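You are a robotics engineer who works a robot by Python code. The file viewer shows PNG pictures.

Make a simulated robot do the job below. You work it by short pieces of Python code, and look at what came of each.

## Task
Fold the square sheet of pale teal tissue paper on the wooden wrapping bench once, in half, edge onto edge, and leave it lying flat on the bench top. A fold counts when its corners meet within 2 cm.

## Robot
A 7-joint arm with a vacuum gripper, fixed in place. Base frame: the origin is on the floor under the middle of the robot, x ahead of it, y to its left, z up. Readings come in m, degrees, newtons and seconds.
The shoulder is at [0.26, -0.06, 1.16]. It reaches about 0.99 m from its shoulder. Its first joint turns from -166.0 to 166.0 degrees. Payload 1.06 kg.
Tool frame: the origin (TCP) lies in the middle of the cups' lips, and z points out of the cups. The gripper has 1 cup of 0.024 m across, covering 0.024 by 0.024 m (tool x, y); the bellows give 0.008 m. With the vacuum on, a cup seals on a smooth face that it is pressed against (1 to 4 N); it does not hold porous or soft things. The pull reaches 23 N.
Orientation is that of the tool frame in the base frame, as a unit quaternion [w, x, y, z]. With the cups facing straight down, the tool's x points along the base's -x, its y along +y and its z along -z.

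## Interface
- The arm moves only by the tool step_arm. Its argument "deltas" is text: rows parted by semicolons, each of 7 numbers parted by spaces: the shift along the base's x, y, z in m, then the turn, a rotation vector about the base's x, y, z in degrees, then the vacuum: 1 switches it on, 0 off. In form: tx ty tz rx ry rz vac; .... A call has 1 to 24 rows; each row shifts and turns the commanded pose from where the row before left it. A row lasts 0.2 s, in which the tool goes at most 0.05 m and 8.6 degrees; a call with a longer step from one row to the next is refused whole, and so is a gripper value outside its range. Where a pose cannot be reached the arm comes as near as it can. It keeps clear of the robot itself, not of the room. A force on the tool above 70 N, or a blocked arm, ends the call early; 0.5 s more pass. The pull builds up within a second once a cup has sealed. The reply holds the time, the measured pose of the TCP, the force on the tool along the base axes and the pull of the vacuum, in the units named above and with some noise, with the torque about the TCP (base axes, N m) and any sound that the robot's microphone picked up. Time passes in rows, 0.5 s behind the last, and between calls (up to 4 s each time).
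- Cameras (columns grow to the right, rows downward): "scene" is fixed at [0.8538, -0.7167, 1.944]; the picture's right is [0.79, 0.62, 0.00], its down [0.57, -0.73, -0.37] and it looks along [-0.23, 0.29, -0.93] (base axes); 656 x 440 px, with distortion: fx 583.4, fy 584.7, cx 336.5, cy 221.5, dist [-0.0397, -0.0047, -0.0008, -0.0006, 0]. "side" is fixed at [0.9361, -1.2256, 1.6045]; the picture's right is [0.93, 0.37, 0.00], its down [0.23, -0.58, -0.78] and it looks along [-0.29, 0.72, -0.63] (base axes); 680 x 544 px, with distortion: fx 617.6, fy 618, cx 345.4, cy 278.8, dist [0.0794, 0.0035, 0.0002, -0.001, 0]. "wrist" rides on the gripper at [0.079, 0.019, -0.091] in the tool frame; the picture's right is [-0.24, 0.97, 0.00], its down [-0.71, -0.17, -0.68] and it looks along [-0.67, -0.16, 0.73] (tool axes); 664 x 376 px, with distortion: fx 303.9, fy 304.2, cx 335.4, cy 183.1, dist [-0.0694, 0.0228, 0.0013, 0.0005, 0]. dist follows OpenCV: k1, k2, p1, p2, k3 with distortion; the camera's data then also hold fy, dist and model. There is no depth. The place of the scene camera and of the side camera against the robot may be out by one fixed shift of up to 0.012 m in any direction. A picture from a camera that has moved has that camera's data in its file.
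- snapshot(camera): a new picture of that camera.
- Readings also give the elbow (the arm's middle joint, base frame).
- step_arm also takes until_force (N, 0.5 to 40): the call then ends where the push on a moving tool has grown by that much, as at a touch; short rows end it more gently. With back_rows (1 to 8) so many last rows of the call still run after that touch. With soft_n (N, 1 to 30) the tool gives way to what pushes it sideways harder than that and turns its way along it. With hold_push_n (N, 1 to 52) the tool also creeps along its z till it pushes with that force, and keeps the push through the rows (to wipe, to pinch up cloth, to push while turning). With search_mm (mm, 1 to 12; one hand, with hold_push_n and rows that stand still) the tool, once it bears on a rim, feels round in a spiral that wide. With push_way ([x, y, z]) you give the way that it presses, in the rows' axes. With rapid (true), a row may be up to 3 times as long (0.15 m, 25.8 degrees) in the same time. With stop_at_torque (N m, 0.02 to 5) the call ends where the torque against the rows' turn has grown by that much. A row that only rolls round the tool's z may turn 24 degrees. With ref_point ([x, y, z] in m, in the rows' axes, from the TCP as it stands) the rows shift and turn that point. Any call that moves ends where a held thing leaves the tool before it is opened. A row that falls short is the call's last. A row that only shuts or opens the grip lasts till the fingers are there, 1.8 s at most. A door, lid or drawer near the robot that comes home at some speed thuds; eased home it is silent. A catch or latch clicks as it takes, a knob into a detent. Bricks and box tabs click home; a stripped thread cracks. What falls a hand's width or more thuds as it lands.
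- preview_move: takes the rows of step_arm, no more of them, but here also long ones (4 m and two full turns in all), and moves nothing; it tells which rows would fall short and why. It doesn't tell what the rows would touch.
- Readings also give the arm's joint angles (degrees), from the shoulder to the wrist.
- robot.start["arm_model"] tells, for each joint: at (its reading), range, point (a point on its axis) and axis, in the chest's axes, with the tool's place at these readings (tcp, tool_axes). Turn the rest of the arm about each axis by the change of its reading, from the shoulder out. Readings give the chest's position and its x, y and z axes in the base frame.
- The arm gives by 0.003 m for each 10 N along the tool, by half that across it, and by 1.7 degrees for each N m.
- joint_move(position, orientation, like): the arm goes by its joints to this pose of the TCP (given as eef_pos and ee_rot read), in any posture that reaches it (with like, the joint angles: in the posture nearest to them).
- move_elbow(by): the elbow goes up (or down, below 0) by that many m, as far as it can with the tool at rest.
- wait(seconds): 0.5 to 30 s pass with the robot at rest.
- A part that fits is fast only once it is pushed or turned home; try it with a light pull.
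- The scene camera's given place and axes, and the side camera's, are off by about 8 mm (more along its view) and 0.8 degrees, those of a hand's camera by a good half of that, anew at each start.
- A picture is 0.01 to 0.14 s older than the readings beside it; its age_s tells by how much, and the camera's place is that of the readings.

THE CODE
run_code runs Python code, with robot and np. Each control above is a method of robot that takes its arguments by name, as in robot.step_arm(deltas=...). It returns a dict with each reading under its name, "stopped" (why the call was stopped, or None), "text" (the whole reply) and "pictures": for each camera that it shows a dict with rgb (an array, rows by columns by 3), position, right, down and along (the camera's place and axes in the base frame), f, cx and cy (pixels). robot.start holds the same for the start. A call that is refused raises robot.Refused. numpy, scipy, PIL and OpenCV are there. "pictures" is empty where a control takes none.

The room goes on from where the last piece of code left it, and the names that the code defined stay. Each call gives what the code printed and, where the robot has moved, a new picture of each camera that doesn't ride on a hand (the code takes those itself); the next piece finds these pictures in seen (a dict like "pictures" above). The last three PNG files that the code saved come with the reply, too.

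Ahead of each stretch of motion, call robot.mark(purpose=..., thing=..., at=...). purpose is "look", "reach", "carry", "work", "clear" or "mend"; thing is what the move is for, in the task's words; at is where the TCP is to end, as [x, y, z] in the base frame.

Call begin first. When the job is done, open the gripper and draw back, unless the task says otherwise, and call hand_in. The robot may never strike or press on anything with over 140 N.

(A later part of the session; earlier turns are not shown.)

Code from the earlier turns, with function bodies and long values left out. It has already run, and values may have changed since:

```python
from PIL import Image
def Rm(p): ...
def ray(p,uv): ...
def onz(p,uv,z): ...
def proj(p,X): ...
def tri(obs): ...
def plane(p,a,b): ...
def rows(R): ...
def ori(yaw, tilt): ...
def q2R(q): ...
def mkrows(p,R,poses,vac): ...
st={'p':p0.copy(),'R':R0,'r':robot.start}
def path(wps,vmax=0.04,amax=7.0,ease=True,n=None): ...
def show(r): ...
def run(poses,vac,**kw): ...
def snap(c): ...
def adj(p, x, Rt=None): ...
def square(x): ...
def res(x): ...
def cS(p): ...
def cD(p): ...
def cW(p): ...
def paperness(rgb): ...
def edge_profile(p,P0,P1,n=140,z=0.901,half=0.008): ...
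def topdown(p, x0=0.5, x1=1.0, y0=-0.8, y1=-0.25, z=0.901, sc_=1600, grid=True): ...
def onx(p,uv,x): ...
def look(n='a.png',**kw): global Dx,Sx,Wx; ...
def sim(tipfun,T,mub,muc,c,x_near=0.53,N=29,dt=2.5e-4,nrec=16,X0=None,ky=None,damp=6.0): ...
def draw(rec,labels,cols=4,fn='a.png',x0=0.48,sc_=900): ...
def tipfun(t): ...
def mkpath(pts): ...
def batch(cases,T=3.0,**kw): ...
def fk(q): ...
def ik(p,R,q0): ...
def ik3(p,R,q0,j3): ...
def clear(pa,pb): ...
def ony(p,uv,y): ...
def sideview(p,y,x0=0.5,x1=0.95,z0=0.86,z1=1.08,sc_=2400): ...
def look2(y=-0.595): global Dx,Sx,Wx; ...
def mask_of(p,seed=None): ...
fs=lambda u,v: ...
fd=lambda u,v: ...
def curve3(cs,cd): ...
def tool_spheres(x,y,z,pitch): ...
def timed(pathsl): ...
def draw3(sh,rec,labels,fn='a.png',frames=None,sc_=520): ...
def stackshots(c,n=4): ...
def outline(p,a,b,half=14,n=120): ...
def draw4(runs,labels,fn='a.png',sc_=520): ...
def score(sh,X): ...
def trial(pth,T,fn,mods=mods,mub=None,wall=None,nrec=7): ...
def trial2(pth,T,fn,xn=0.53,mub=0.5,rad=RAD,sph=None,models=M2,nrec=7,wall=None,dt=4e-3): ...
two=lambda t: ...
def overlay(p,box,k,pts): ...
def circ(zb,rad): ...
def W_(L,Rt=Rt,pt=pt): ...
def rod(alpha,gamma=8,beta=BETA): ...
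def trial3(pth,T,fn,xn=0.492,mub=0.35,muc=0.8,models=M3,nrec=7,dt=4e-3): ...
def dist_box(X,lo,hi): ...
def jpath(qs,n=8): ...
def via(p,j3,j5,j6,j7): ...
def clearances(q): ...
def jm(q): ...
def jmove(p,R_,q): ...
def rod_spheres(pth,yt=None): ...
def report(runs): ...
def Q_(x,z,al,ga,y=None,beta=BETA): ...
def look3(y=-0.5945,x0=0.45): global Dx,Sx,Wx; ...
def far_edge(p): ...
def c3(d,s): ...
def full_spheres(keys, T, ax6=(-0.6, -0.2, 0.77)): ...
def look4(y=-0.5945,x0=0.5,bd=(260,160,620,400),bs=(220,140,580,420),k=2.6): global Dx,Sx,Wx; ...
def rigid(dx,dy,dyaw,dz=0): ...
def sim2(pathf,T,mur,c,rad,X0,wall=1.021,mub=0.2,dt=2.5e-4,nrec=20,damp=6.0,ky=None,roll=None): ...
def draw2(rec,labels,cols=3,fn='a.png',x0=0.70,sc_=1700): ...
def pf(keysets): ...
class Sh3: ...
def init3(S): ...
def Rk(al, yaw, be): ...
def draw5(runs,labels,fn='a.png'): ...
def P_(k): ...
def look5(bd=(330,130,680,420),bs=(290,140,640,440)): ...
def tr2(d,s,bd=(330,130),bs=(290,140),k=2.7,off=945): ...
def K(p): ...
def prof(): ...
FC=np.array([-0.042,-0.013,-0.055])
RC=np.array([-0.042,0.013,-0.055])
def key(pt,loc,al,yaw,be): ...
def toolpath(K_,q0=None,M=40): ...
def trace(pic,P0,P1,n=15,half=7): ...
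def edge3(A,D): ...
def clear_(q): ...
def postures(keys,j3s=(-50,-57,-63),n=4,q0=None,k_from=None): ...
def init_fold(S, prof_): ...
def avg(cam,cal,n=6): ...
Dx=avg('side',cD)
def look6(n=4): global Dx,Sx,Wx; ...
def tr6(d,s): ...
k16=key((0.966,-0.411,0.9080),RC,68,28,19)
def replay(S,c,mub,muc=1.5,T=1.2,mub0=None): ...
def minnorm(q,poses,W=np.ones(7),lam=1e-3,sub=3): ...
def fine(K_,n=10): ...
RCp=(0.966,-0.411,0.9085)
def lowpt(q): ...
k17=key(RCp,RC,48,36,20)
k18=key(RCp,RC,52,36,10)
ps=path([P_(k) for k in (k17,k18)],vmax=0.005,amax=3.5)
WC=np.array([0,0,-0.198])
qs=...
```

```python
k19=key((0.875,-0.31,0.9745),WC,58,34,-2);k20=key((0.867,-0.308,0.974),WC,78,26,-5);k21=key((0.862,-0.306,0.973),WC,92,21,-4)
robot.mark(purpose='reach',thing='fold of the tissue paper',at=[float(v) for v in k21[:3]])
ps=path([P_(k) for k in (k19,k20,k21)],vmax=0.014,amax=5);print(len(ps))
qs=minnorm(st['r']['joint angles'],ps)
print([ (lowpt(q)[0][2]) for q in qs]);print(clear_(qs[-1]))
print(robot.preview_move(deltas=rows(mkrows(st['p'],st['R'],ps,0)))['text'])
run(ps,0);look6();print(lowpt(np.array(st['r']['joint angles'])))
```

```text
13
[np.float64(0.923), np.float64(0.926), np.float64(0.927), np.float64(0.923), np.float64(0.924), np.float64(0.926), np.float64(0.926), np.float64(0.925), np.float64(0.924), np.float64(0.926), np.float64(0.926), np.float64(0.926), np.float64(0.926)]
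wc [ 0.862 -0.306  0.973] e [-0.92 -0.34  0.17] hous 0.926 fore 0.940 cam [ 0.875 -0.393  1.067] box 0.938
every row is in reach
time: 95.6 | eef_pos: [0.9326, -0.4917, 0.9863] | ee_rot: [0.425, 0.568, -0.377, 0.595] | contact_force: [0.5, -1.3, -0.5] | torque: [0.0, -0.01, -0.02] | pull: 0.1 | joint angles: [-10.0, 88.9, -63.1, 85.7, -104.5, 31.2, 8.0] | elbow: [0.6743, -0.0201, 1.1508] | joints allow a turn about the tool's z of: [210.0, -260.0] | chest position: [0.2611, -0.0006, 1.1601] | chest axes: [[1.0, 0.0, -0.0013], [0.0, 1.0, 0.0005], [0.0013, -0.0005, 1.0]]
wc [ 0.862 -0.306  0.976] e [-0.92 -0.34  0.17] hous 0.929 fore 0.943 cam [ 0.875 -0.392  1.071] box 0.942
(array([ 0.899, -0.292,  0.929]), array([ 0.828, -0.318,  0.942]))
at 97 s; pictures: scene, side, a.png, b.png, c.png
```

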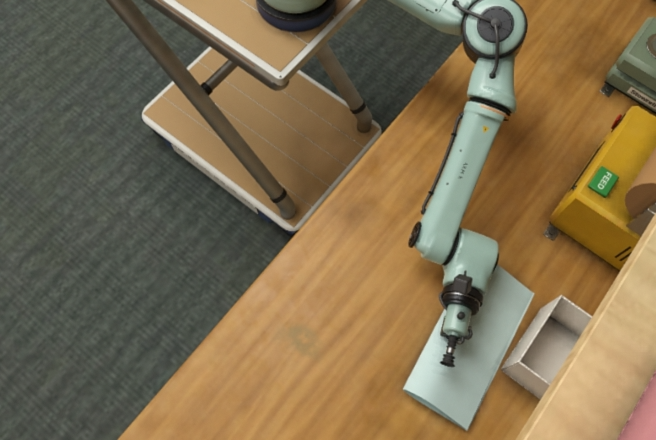

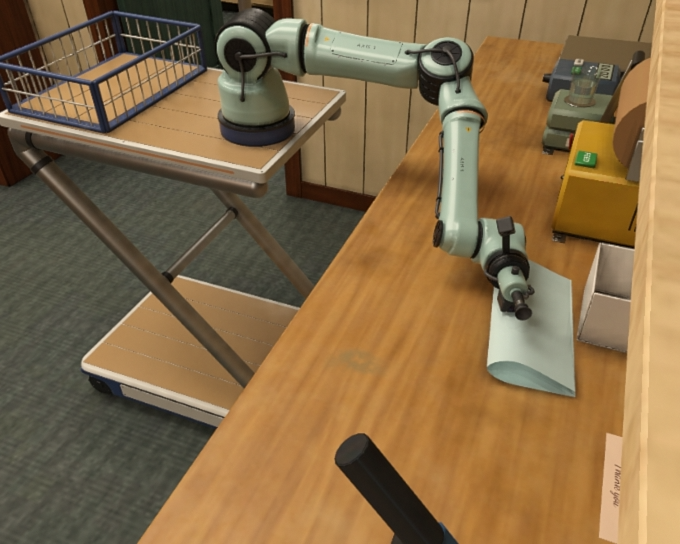

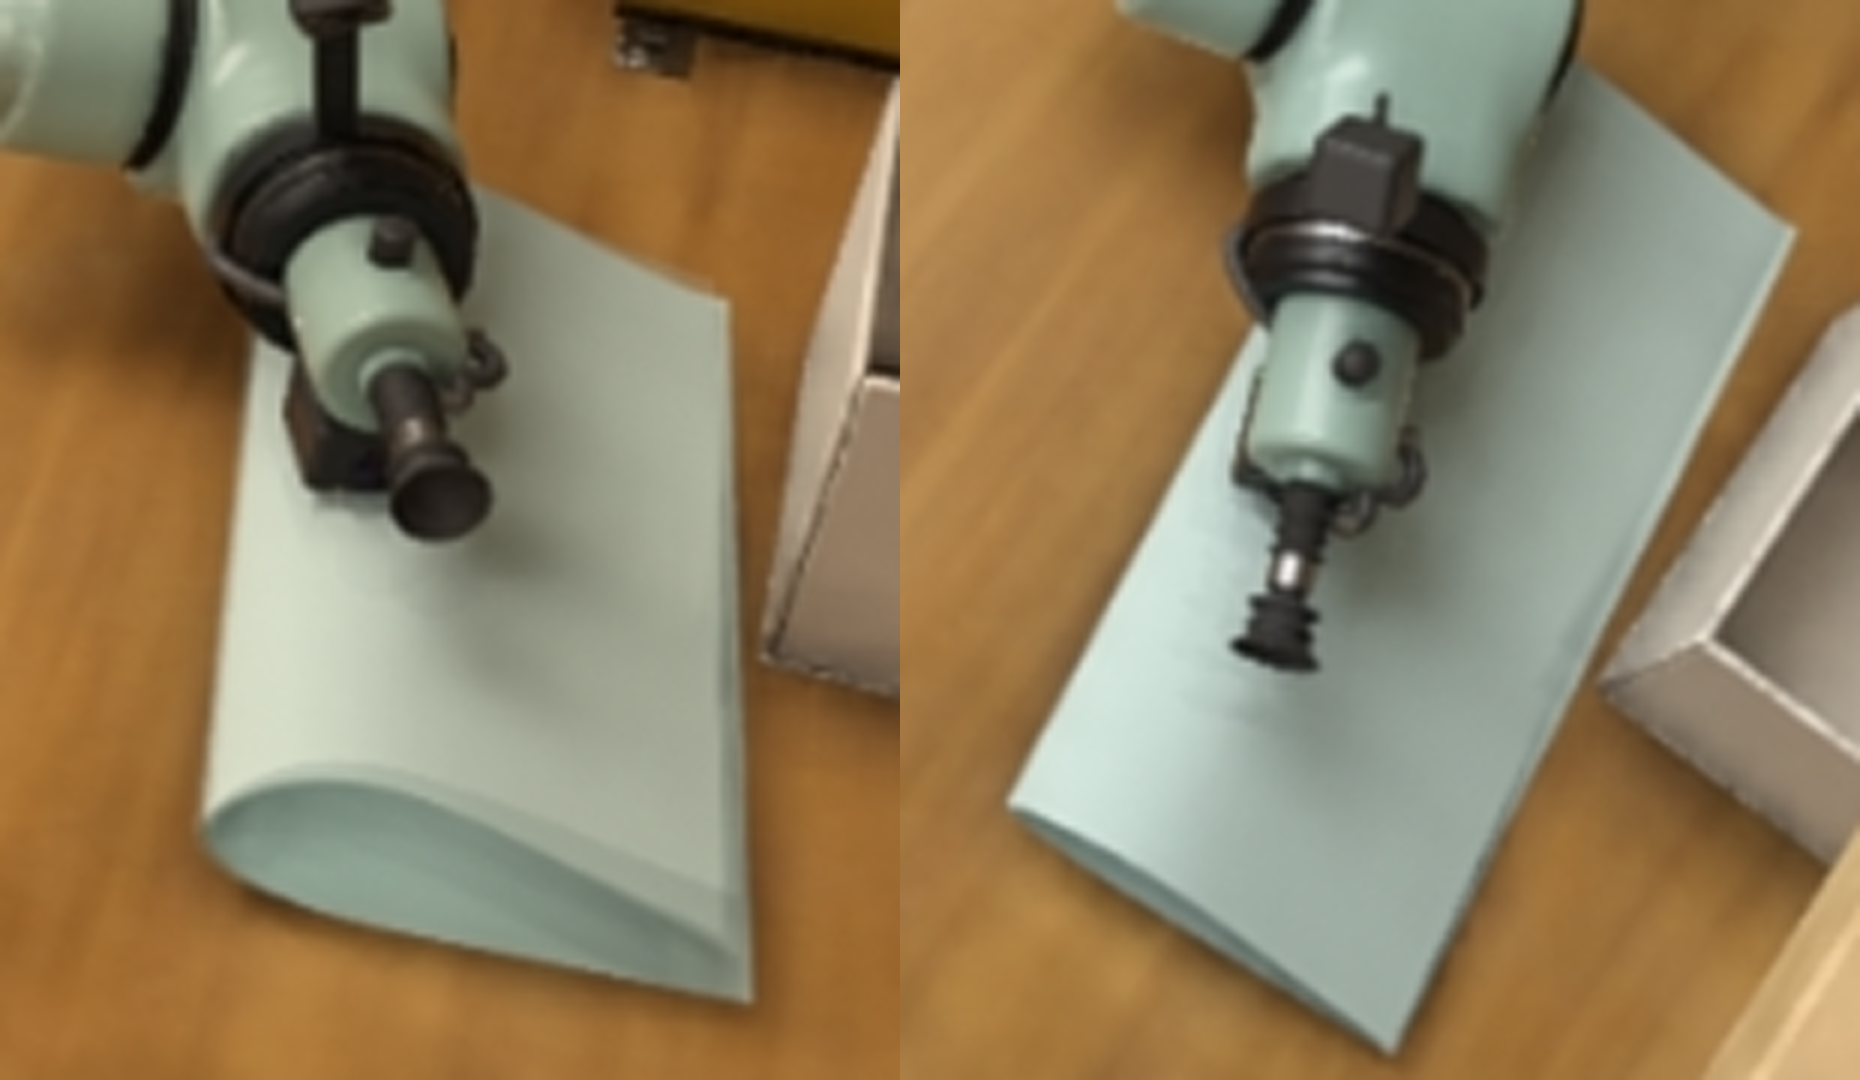

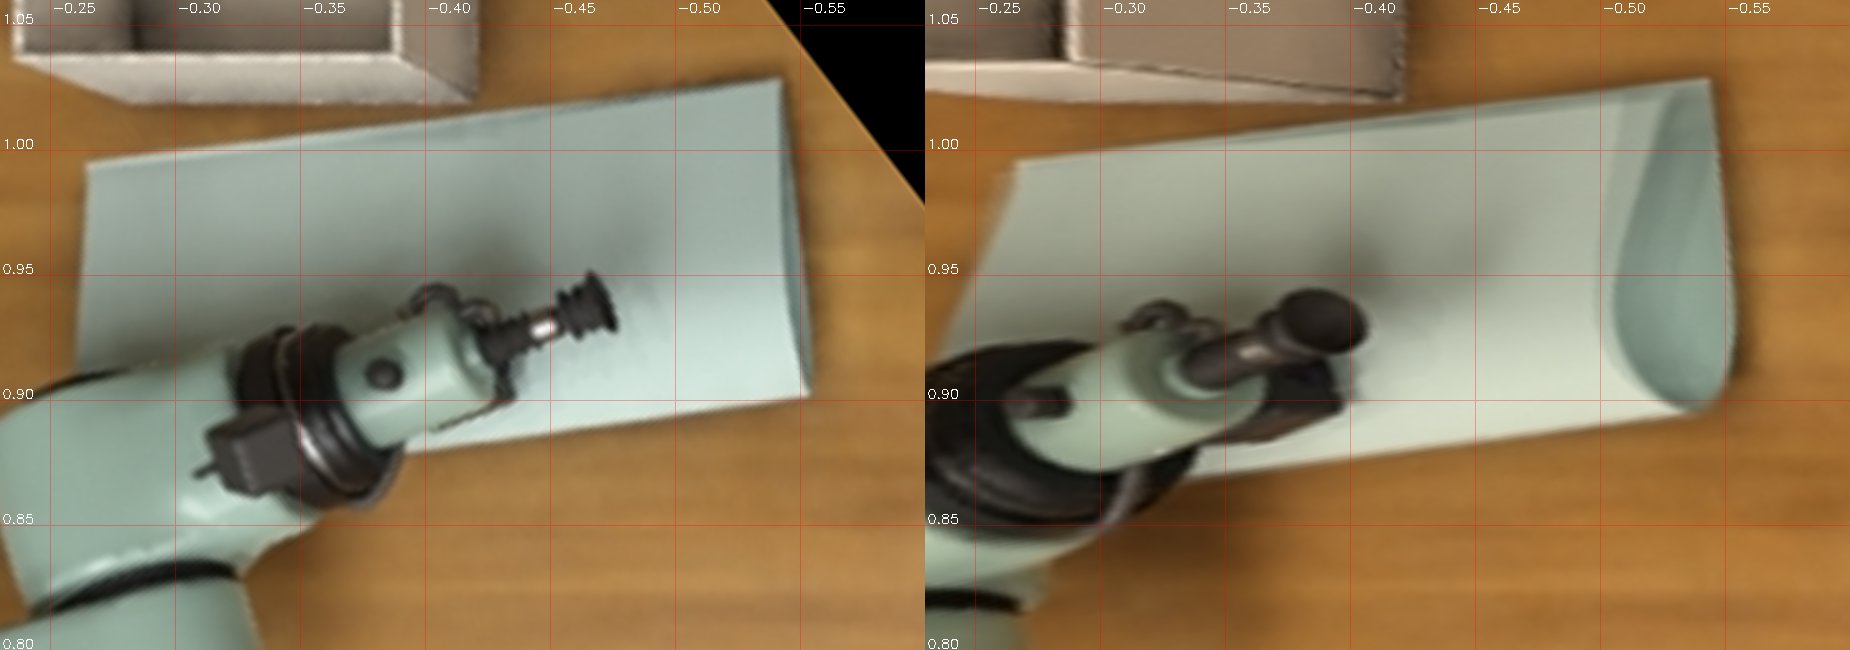

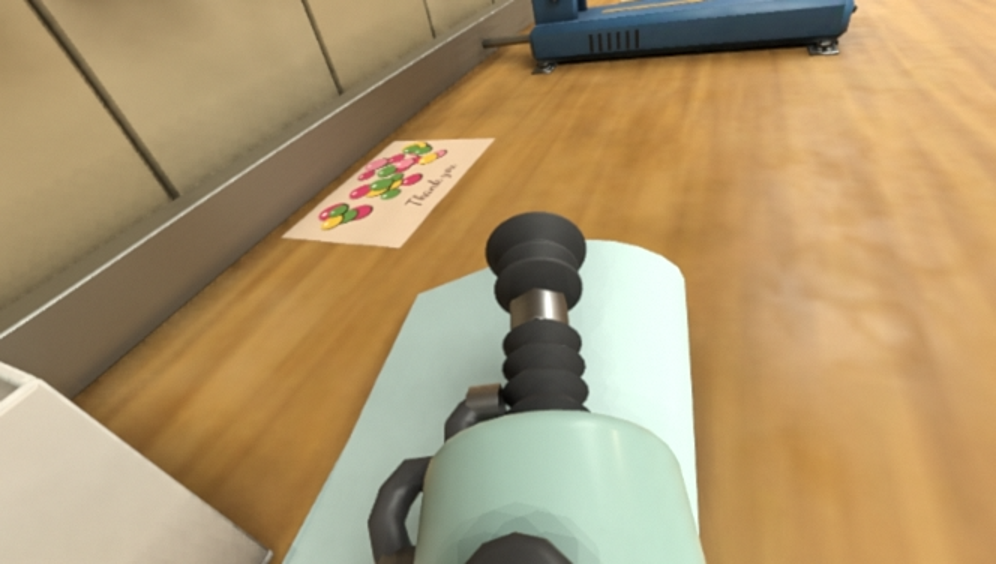

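```python
ims=[overlay(cD(seen['side']),(470,330,600,410),6,[])]
for i in range(5):
    r=robot.snapshot(camera='side');print(r.get('time'));ims.append(overlay(cD(r['pictures']['side']),(470,330,600,410),6,[]))
Image.fromarray(np.vstack([np.hstack(ims[:2]),np.hstack(ims[2:4]),np.hstack(ims[4:])])).save('a.png')
```

```text
None
None
None
None
None
at 97 s; pictures: a.png
```

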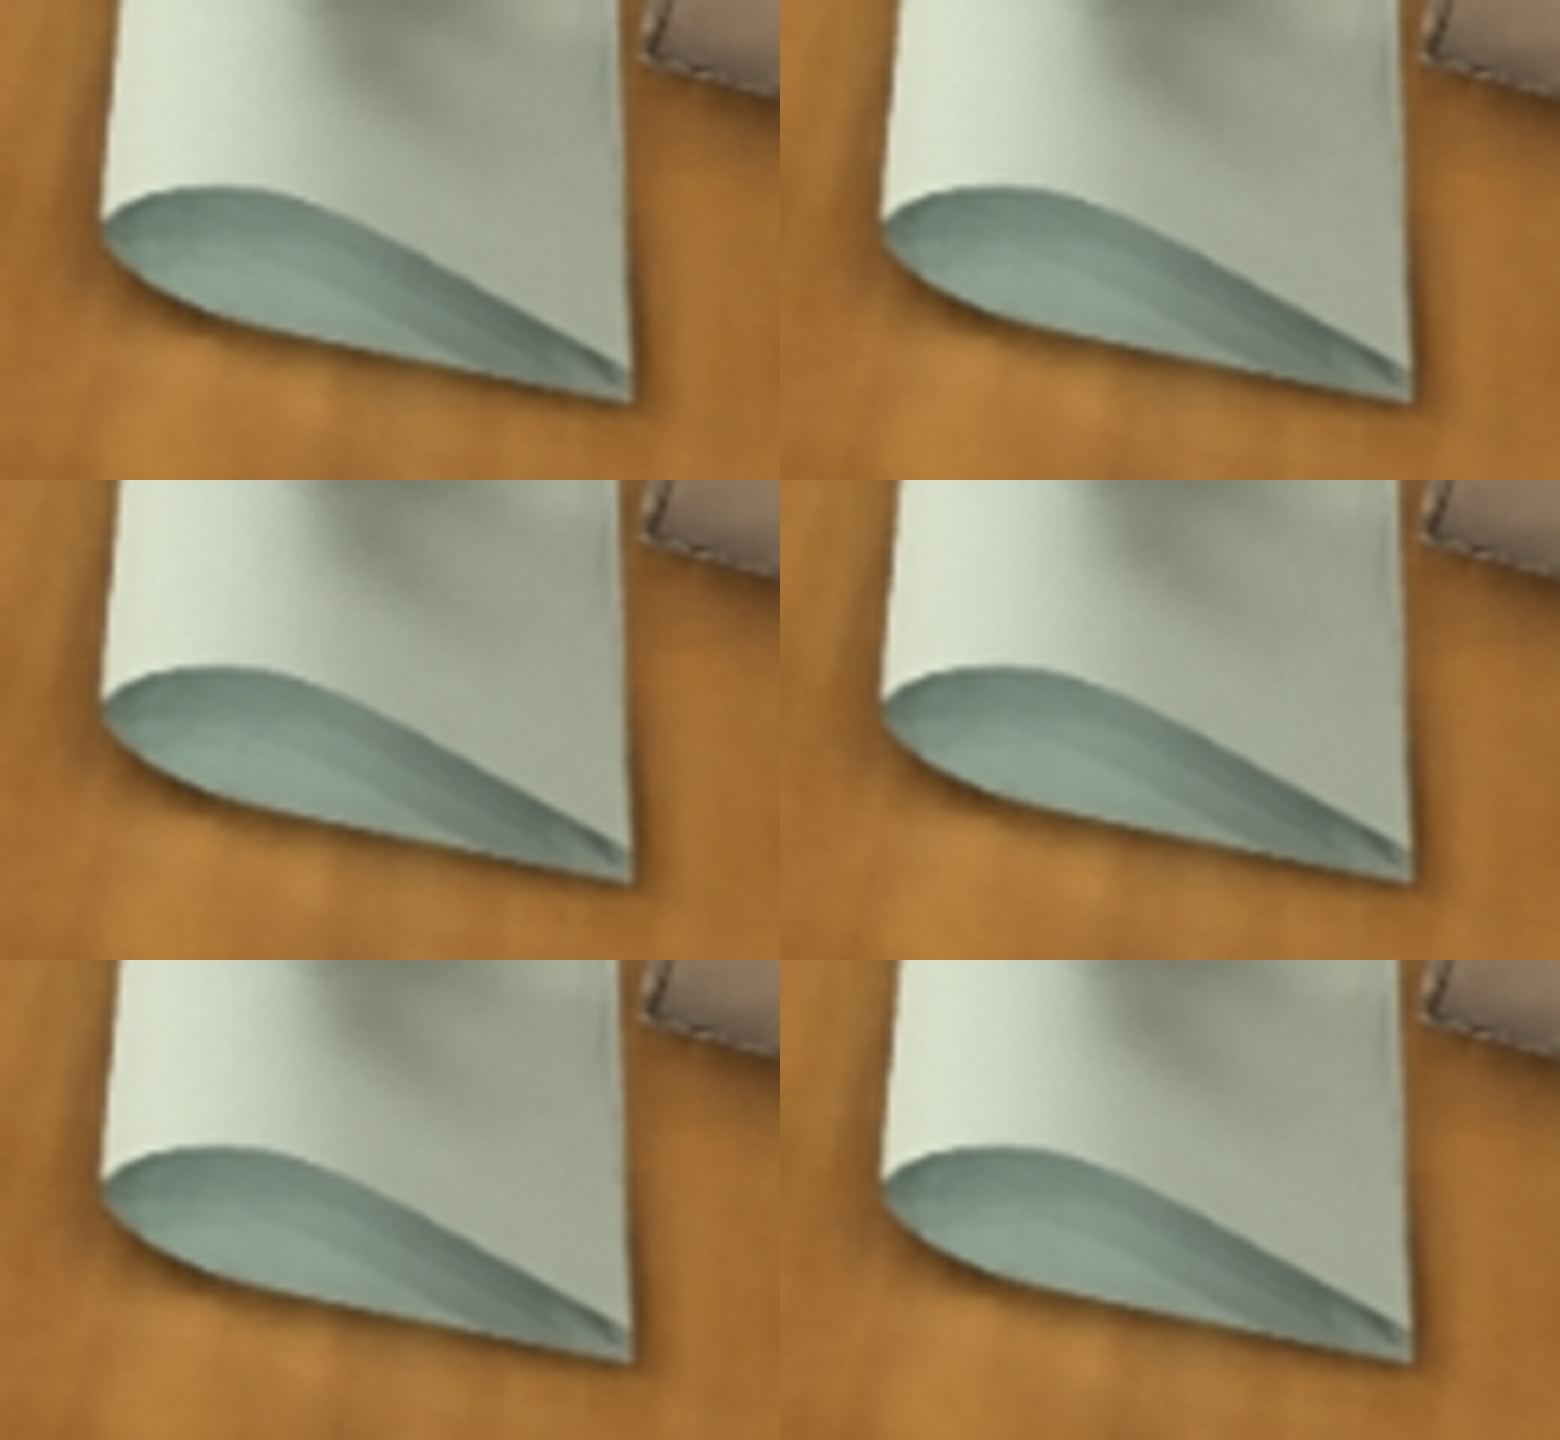

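```python
BC=np.array([-0.042,0,-0.055]);print((np.array(k21[:3])+Rk(*k21[3:]).apply(BC)).round(3))
k22=key((0.908,-0.442,0.915),BC,91,21,4);k23=key((0.908,-0.441,0.9015),BC,90,21,7.5)
robot.mark(purpose='work',thing='fold of the tissue paper',at=[float(v) for v in k23[:3]])
ps=path([P_(k22)],vmax=0.006,amax=3);p0,R0_=st['p'],st['R'];st['p'],st['R']=ps[-1];ps=ps[:-1]+path([P_(k23)],vmax=0.002,amax=3,ease=False);st['p'],st['R']=p0,R0_;print(len(ps))
qs=minnorm(st['r']['joint angles'],ps);print(clear_(qs[-1]),lowpt(qs[-1]))
r=run(ps,0,until_force=5);print(r['stopped']);look6(2);print(lowpt(np.array(st['r']['joint angles'])))
print('BC',np.array(st['r']['eef_pos'])+q2R(st['r']['ee_rot']).apply(BC))
```

```text
[ 0.913 -0.442  0.941]
16
wc [ 0.859 -0.314  0.962] e [-0.9  -0.38  0.21] hous 0.913 fore 0.931 cam [ 0.875 -0.417  1.037] box 0.901 (array([ 0.894, -0.299,  0.913]), array([ 0.824, -0.328,  0.929]))
time: 100.4 | eef_pos: [0.9289, -0.497, 0.9345] | ee_rot: [0.374, 0.619, -0.426, 0.544] | contact_force: [0.2, 0.4, -0.7] | torque: [-0.01, -0.02, 0.0] | pull: 0.0 | joint angles: [-7.0, 86.9, -58.4, 84.4, -110.7, 24.4, 11.9] | elbow: [0.6746, -0.0446, 1.1606] | joints allow a turn about the tool's z of: [220.0, -250.0] | chest position: [0.2611, -0.0006, 1.1601] | chest axes: [[1.0, 0.0, -0.0013], [0.0, 1.0, 0.0005], [0.0013, -0.0005, 1.0]]
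None
wc [ 0.86  -0.312  0.964] e [-0.9  -0.38  0.2 ] hous 0.915 fore 0.932 cam [ 0.876 -0.415  1.039] box 0.904
(array([ 0.895, -0.297,  0.915]), array([ 0.825, -0.326,  0.931]))
BC [ 0.90747805 -0.44100765  0.89993186]
at 101 s; pictures: scene, side, a.png, b.png, c.png
```

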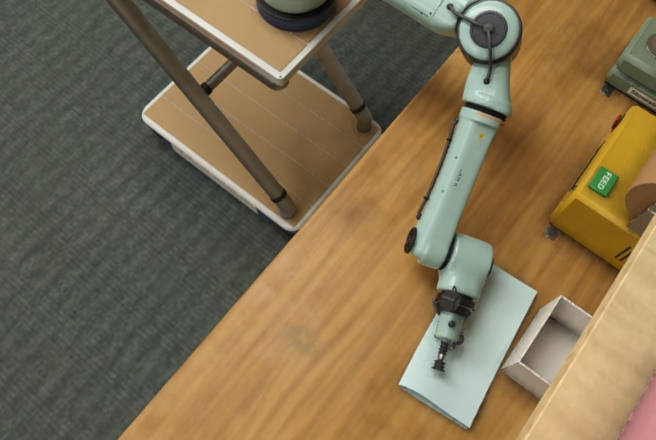

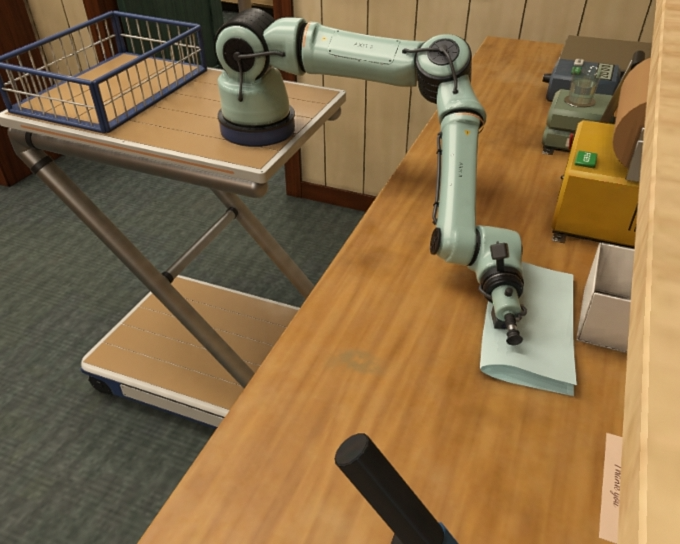

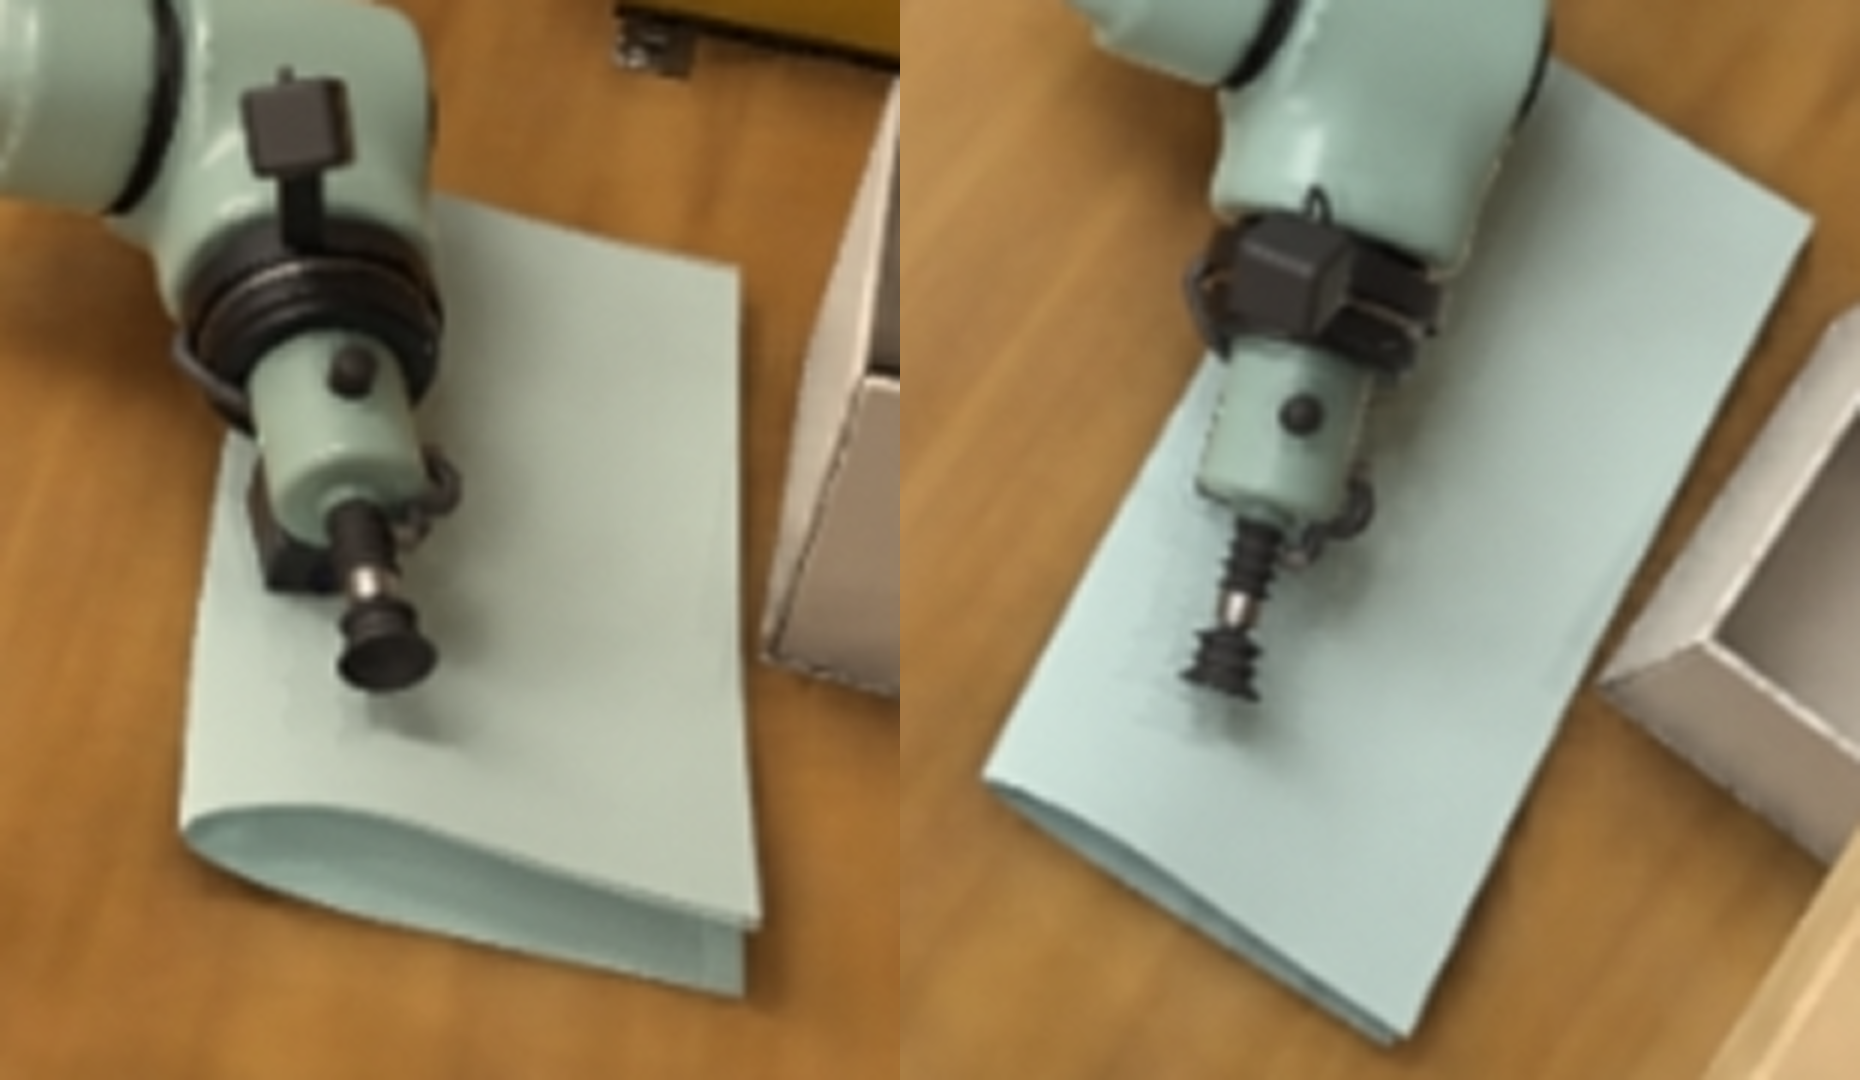

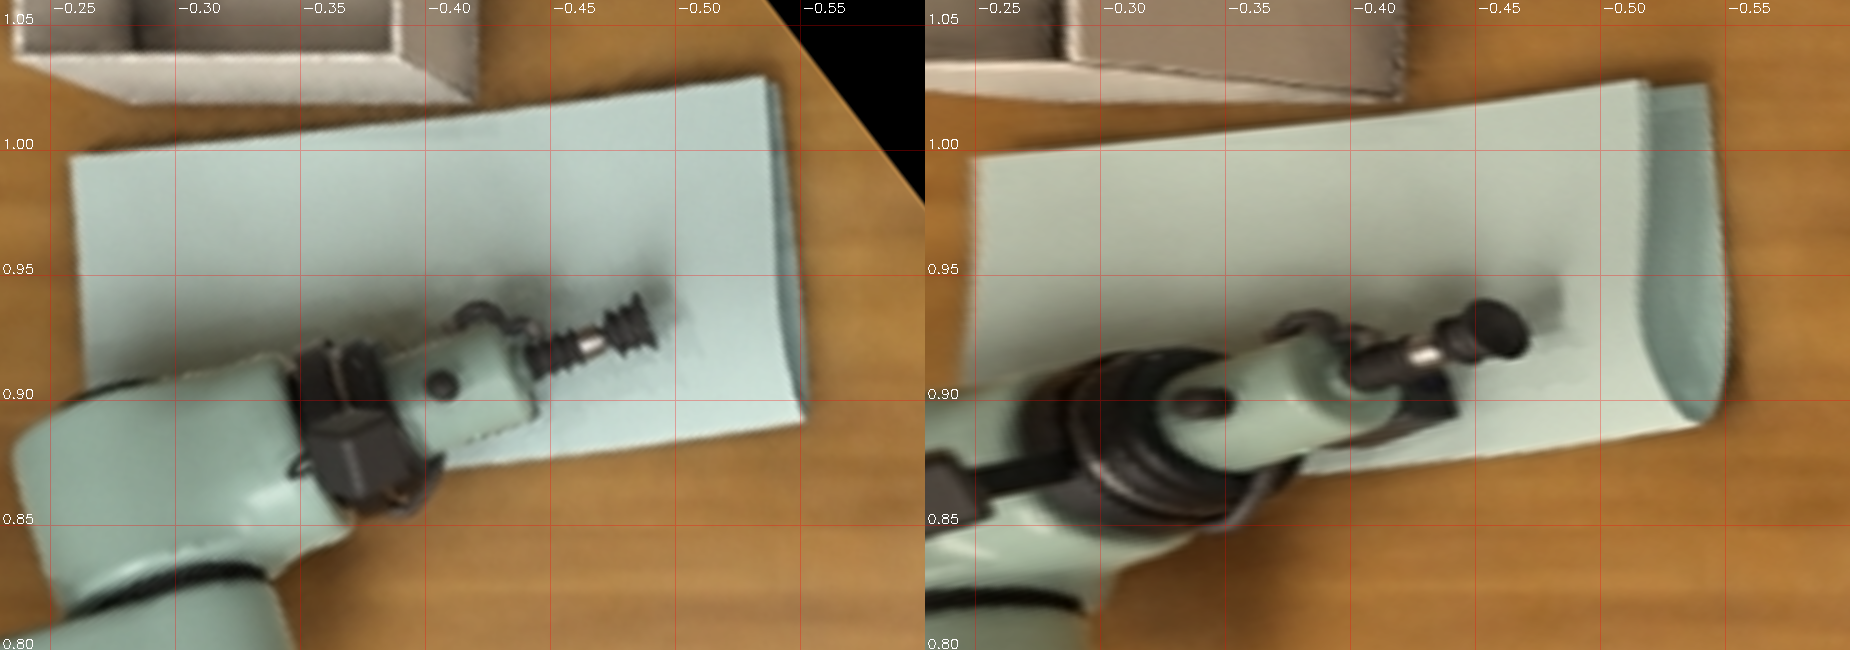

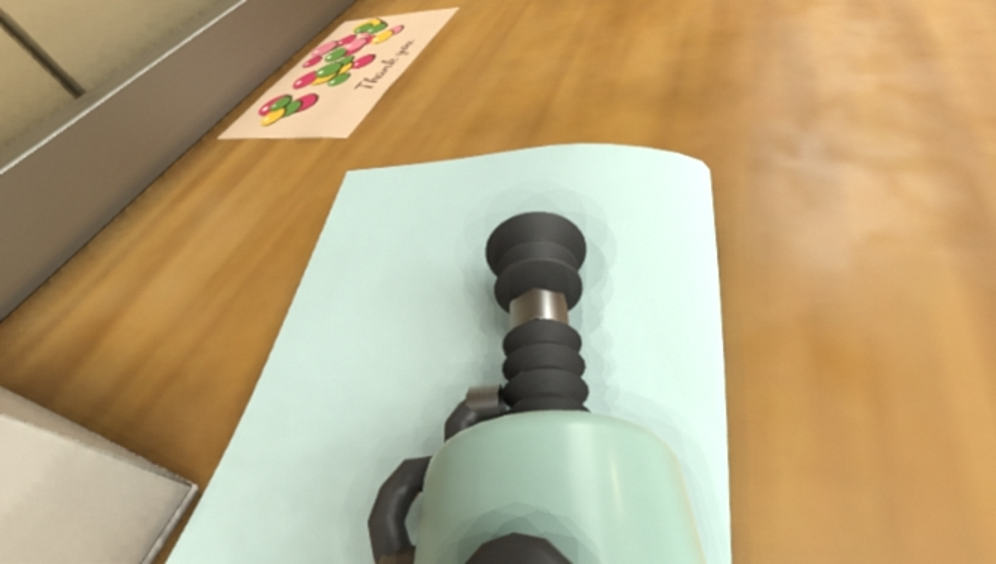

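```python
Image.fromarray(overlay(cD(seen['side']),(450,230,600,410),5,[])).save('d.png');before=overlay(cD(seen['side']),(450,230,600,410),6,[])
k24=key((0.908,-0.441,0.8935),BC,90,21,11)
robot.mark(purpose='work',thing='fold of the tissue paper',at=[float(v) for v in k24[:3]])
ps=path([P_(k24)],n=12,ease=False);print(len(ps))
qs=minnorm(st['r']['joint angles'],ps);print(clear_(qs[-1]),lowpt(qs[-1]))
r=run(ps,0,until_force=5);print(r['stopped']);look6(1);print(lowpt(np.array(st['r']['joint angles'])))
print('BC',np.array(st['r']['eef_pos'])+q2R(st['r']['ee_rot']).apply(BC))
Image.fromarray(before).save('c.png')
```

```text
12
wc [ 0.861 -0.317  0.962] e [-0.9  -0.39  0.2 ] hous 0.913 fore 0.931 cam [ 0.878 -0.425  1.03 ] box 0.893 (array([ 0.895, -0.302,  0.913]), array([ 0.826, -0.332,  0.929]))
time: 103.0 | eef_pos: [0.9292, -0.4982, 0.9331] | ee_rot: [0.366, 0.629, -0.431, 0.533] | contact_force: [-0.3, 0.0, 0.5] | torque: [-0.01, 0.0, 0.01] | pull: 0.0 | joint angles: [-6.3, 86.0, -57.6, 84.3, -112.3, 22.8, 12.1] | elbow: [0.6744, -0.0468, 1.1696] | joints allow a turn about the tool's z of: [220.0, -250.0] | chest position: [0.261, -0.0006, 1.1601] | chest axes: [[1.0, 0.0, -0.0013], [0.0, 1.0, 0.0005], [0.0013, -0.0005, 1.0]] | stopped in row 8: the force on the tool changed by as much as was asked; the commanded pose now lies on the row's line, as far along as the tool got
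stopped in row 8: the force on the tool changed by as much as was asked; the commanded pose now lies on the row's line, as far along as the tool got
wc [ 0.859 -0.315  0.967] e [-0.9  -0.38  0.21] hous 0.918 fore 0.935 cam [ 0.876 -0.421  1.038] box 0.902
(array([ 0.894, -0.3  ,  0.918]), array([ 0.825, -0.329,  0.934]))
BC [ 0.90715222 -0.44118964  0.90065444]
at 103 s; pictures: scene, side, a.png, b.png, c.png
```

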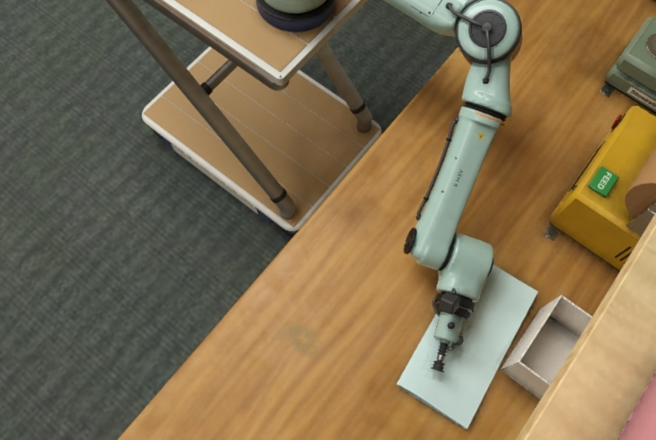

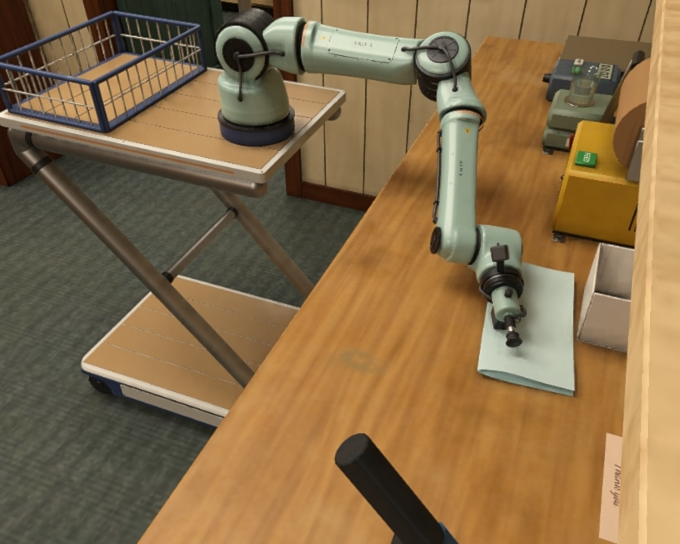

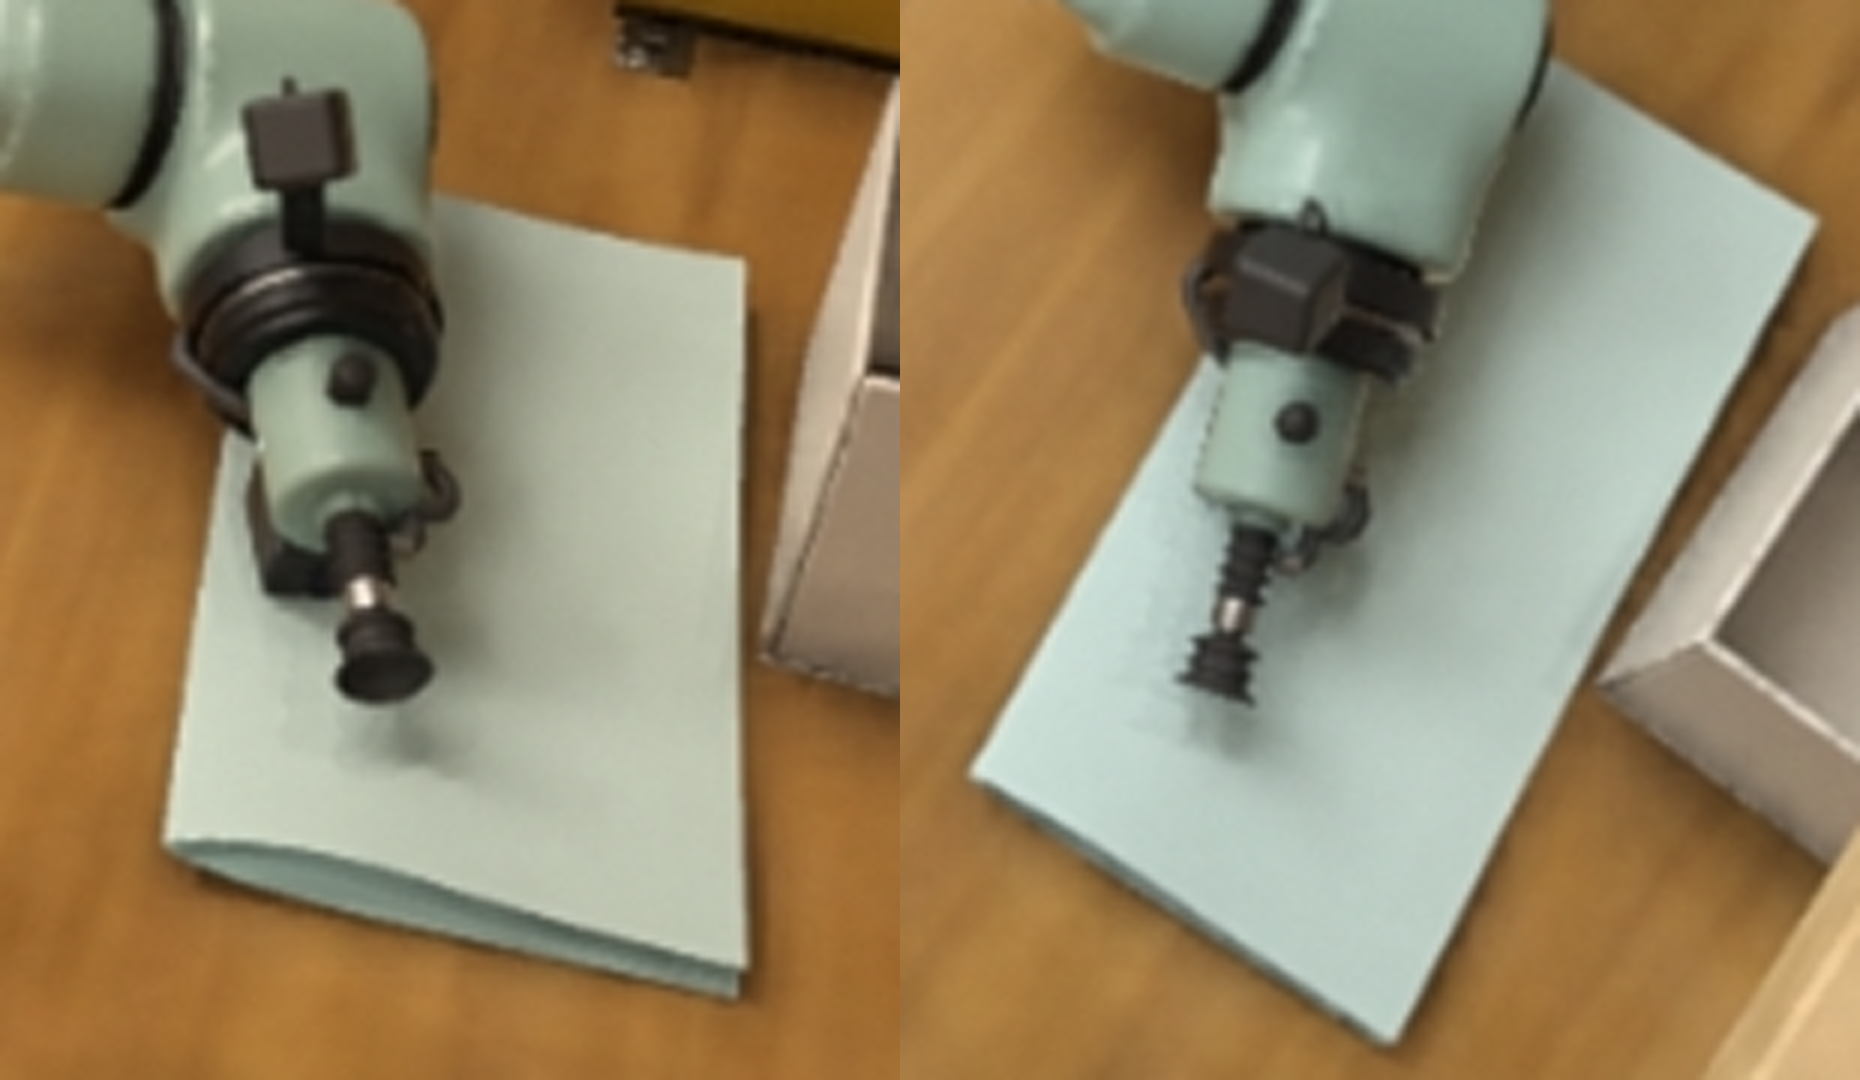

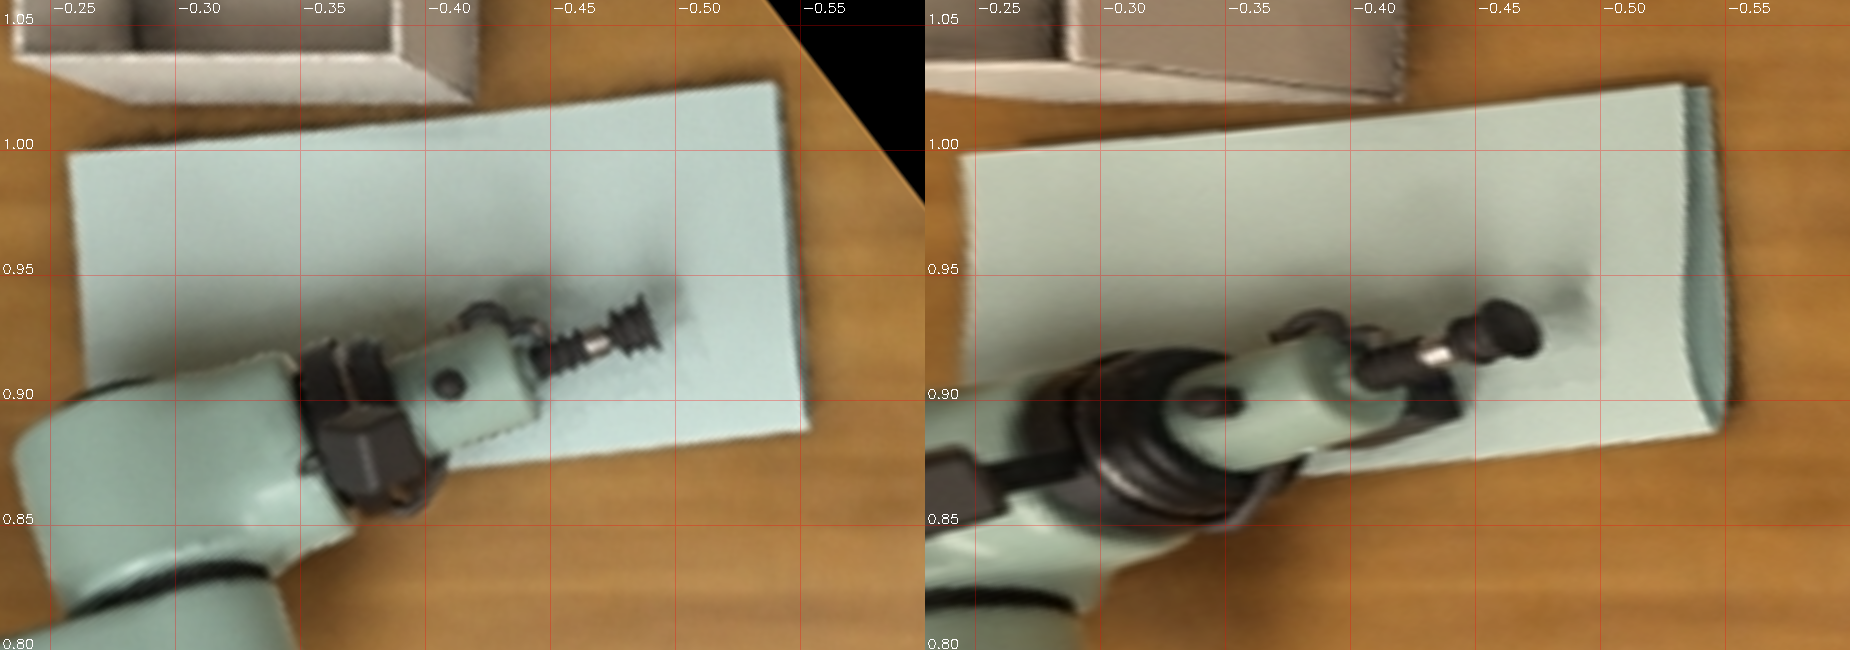

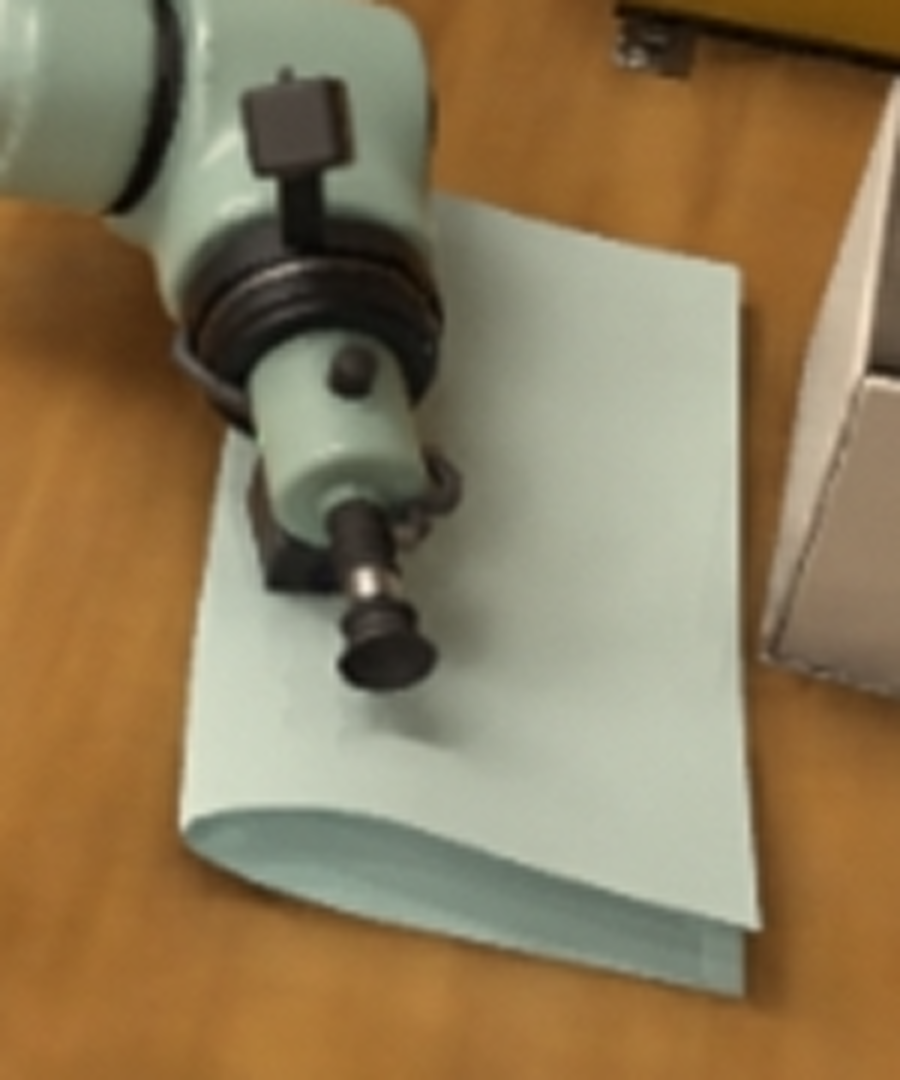

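```python
def cur_key():
    a_=st['R'].as_matrix()[:,2];yw=np.degrees(np.arctan2(a_[0],-a_[1]));be=np.degrees(np.arcsin(-a_[2]))
    al=min(np.arange(-60,180,0.1),key=lambda a:(Rk(a,yw,be)*st['R'].inv()).magnitude());return tuple(st['p'])+(al,yw,be)
print(np.round(cur_key(),4))
def chain(*segs):
    p0,R0_=st['p'],st['R'];out=[]
    for keys,kw in segs:
        ps=path([P_(k) for k in keys],**kw);out+=ps;st['p'],st['R']=ps[-1]
    st['p'],st['R']=p0,R0_;return out
ka=key((0.908,-0.445,0.919),BC,90,22,10);kb=key((0.909,-0.49,0.927),BC,90,24,11);kc=key((0.909,-0.521,0.912),BC,90,25,12);kd=key((0.909,-0.522,0.894),BC,90,25,12)
hop=chain(([ka,kb,kc],dict(vmax=0.018,amax=4)));print(len(hop))
qs=minnorm(st['r']['joint angles'],hop)
for q in qs[::3]+[qs[-1]]: print(q.round(0),clear_(q))
print(robot.preview_move(deltas=rows(mkrows(st['p'],st['R'],hop,0)))['text'])
```

```text
[ 0.9292 -0.4982  0.9331 90.1    21.1039  9.4071]
8
[  -6.   85.  -58.   85. -114.   23.   13.] wc [ 0.859 -0.317  0.973] e [-0.89 -0.39  0.22] hous 0.923 fore 0.942 cam [ 0.877 -0.423  1.044] box 0.908
[  -1.   82.  -56.   82. -125.   22.   17.] wc [ 0.856 -0.352  0.994] e [-0.86 -0.43  0.29] hous 0.942 fore 0.966 cam [ 0.878 -0.459  1.063] box 0.926
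[   6.   83.  -54.   75. -130.   21.   19.] wc [ 0.854 -0.397  0.986] e [-0.83 -0.46  0.31] hous 0.933 fore 0.960 cam [ 0.879 -0.504  1.053] box 0.916
[   7.   83.  -54.   74. -131.   21.   19.] wc [ 0.854 -0.402  0.983] e [-0.83 -0.46  0.32] hous 0.930 fore 0.957 cam [ 0.879 -0.509  1.049] box 0.912
every row is in reach
at 103 s; pictures: scene, side
```

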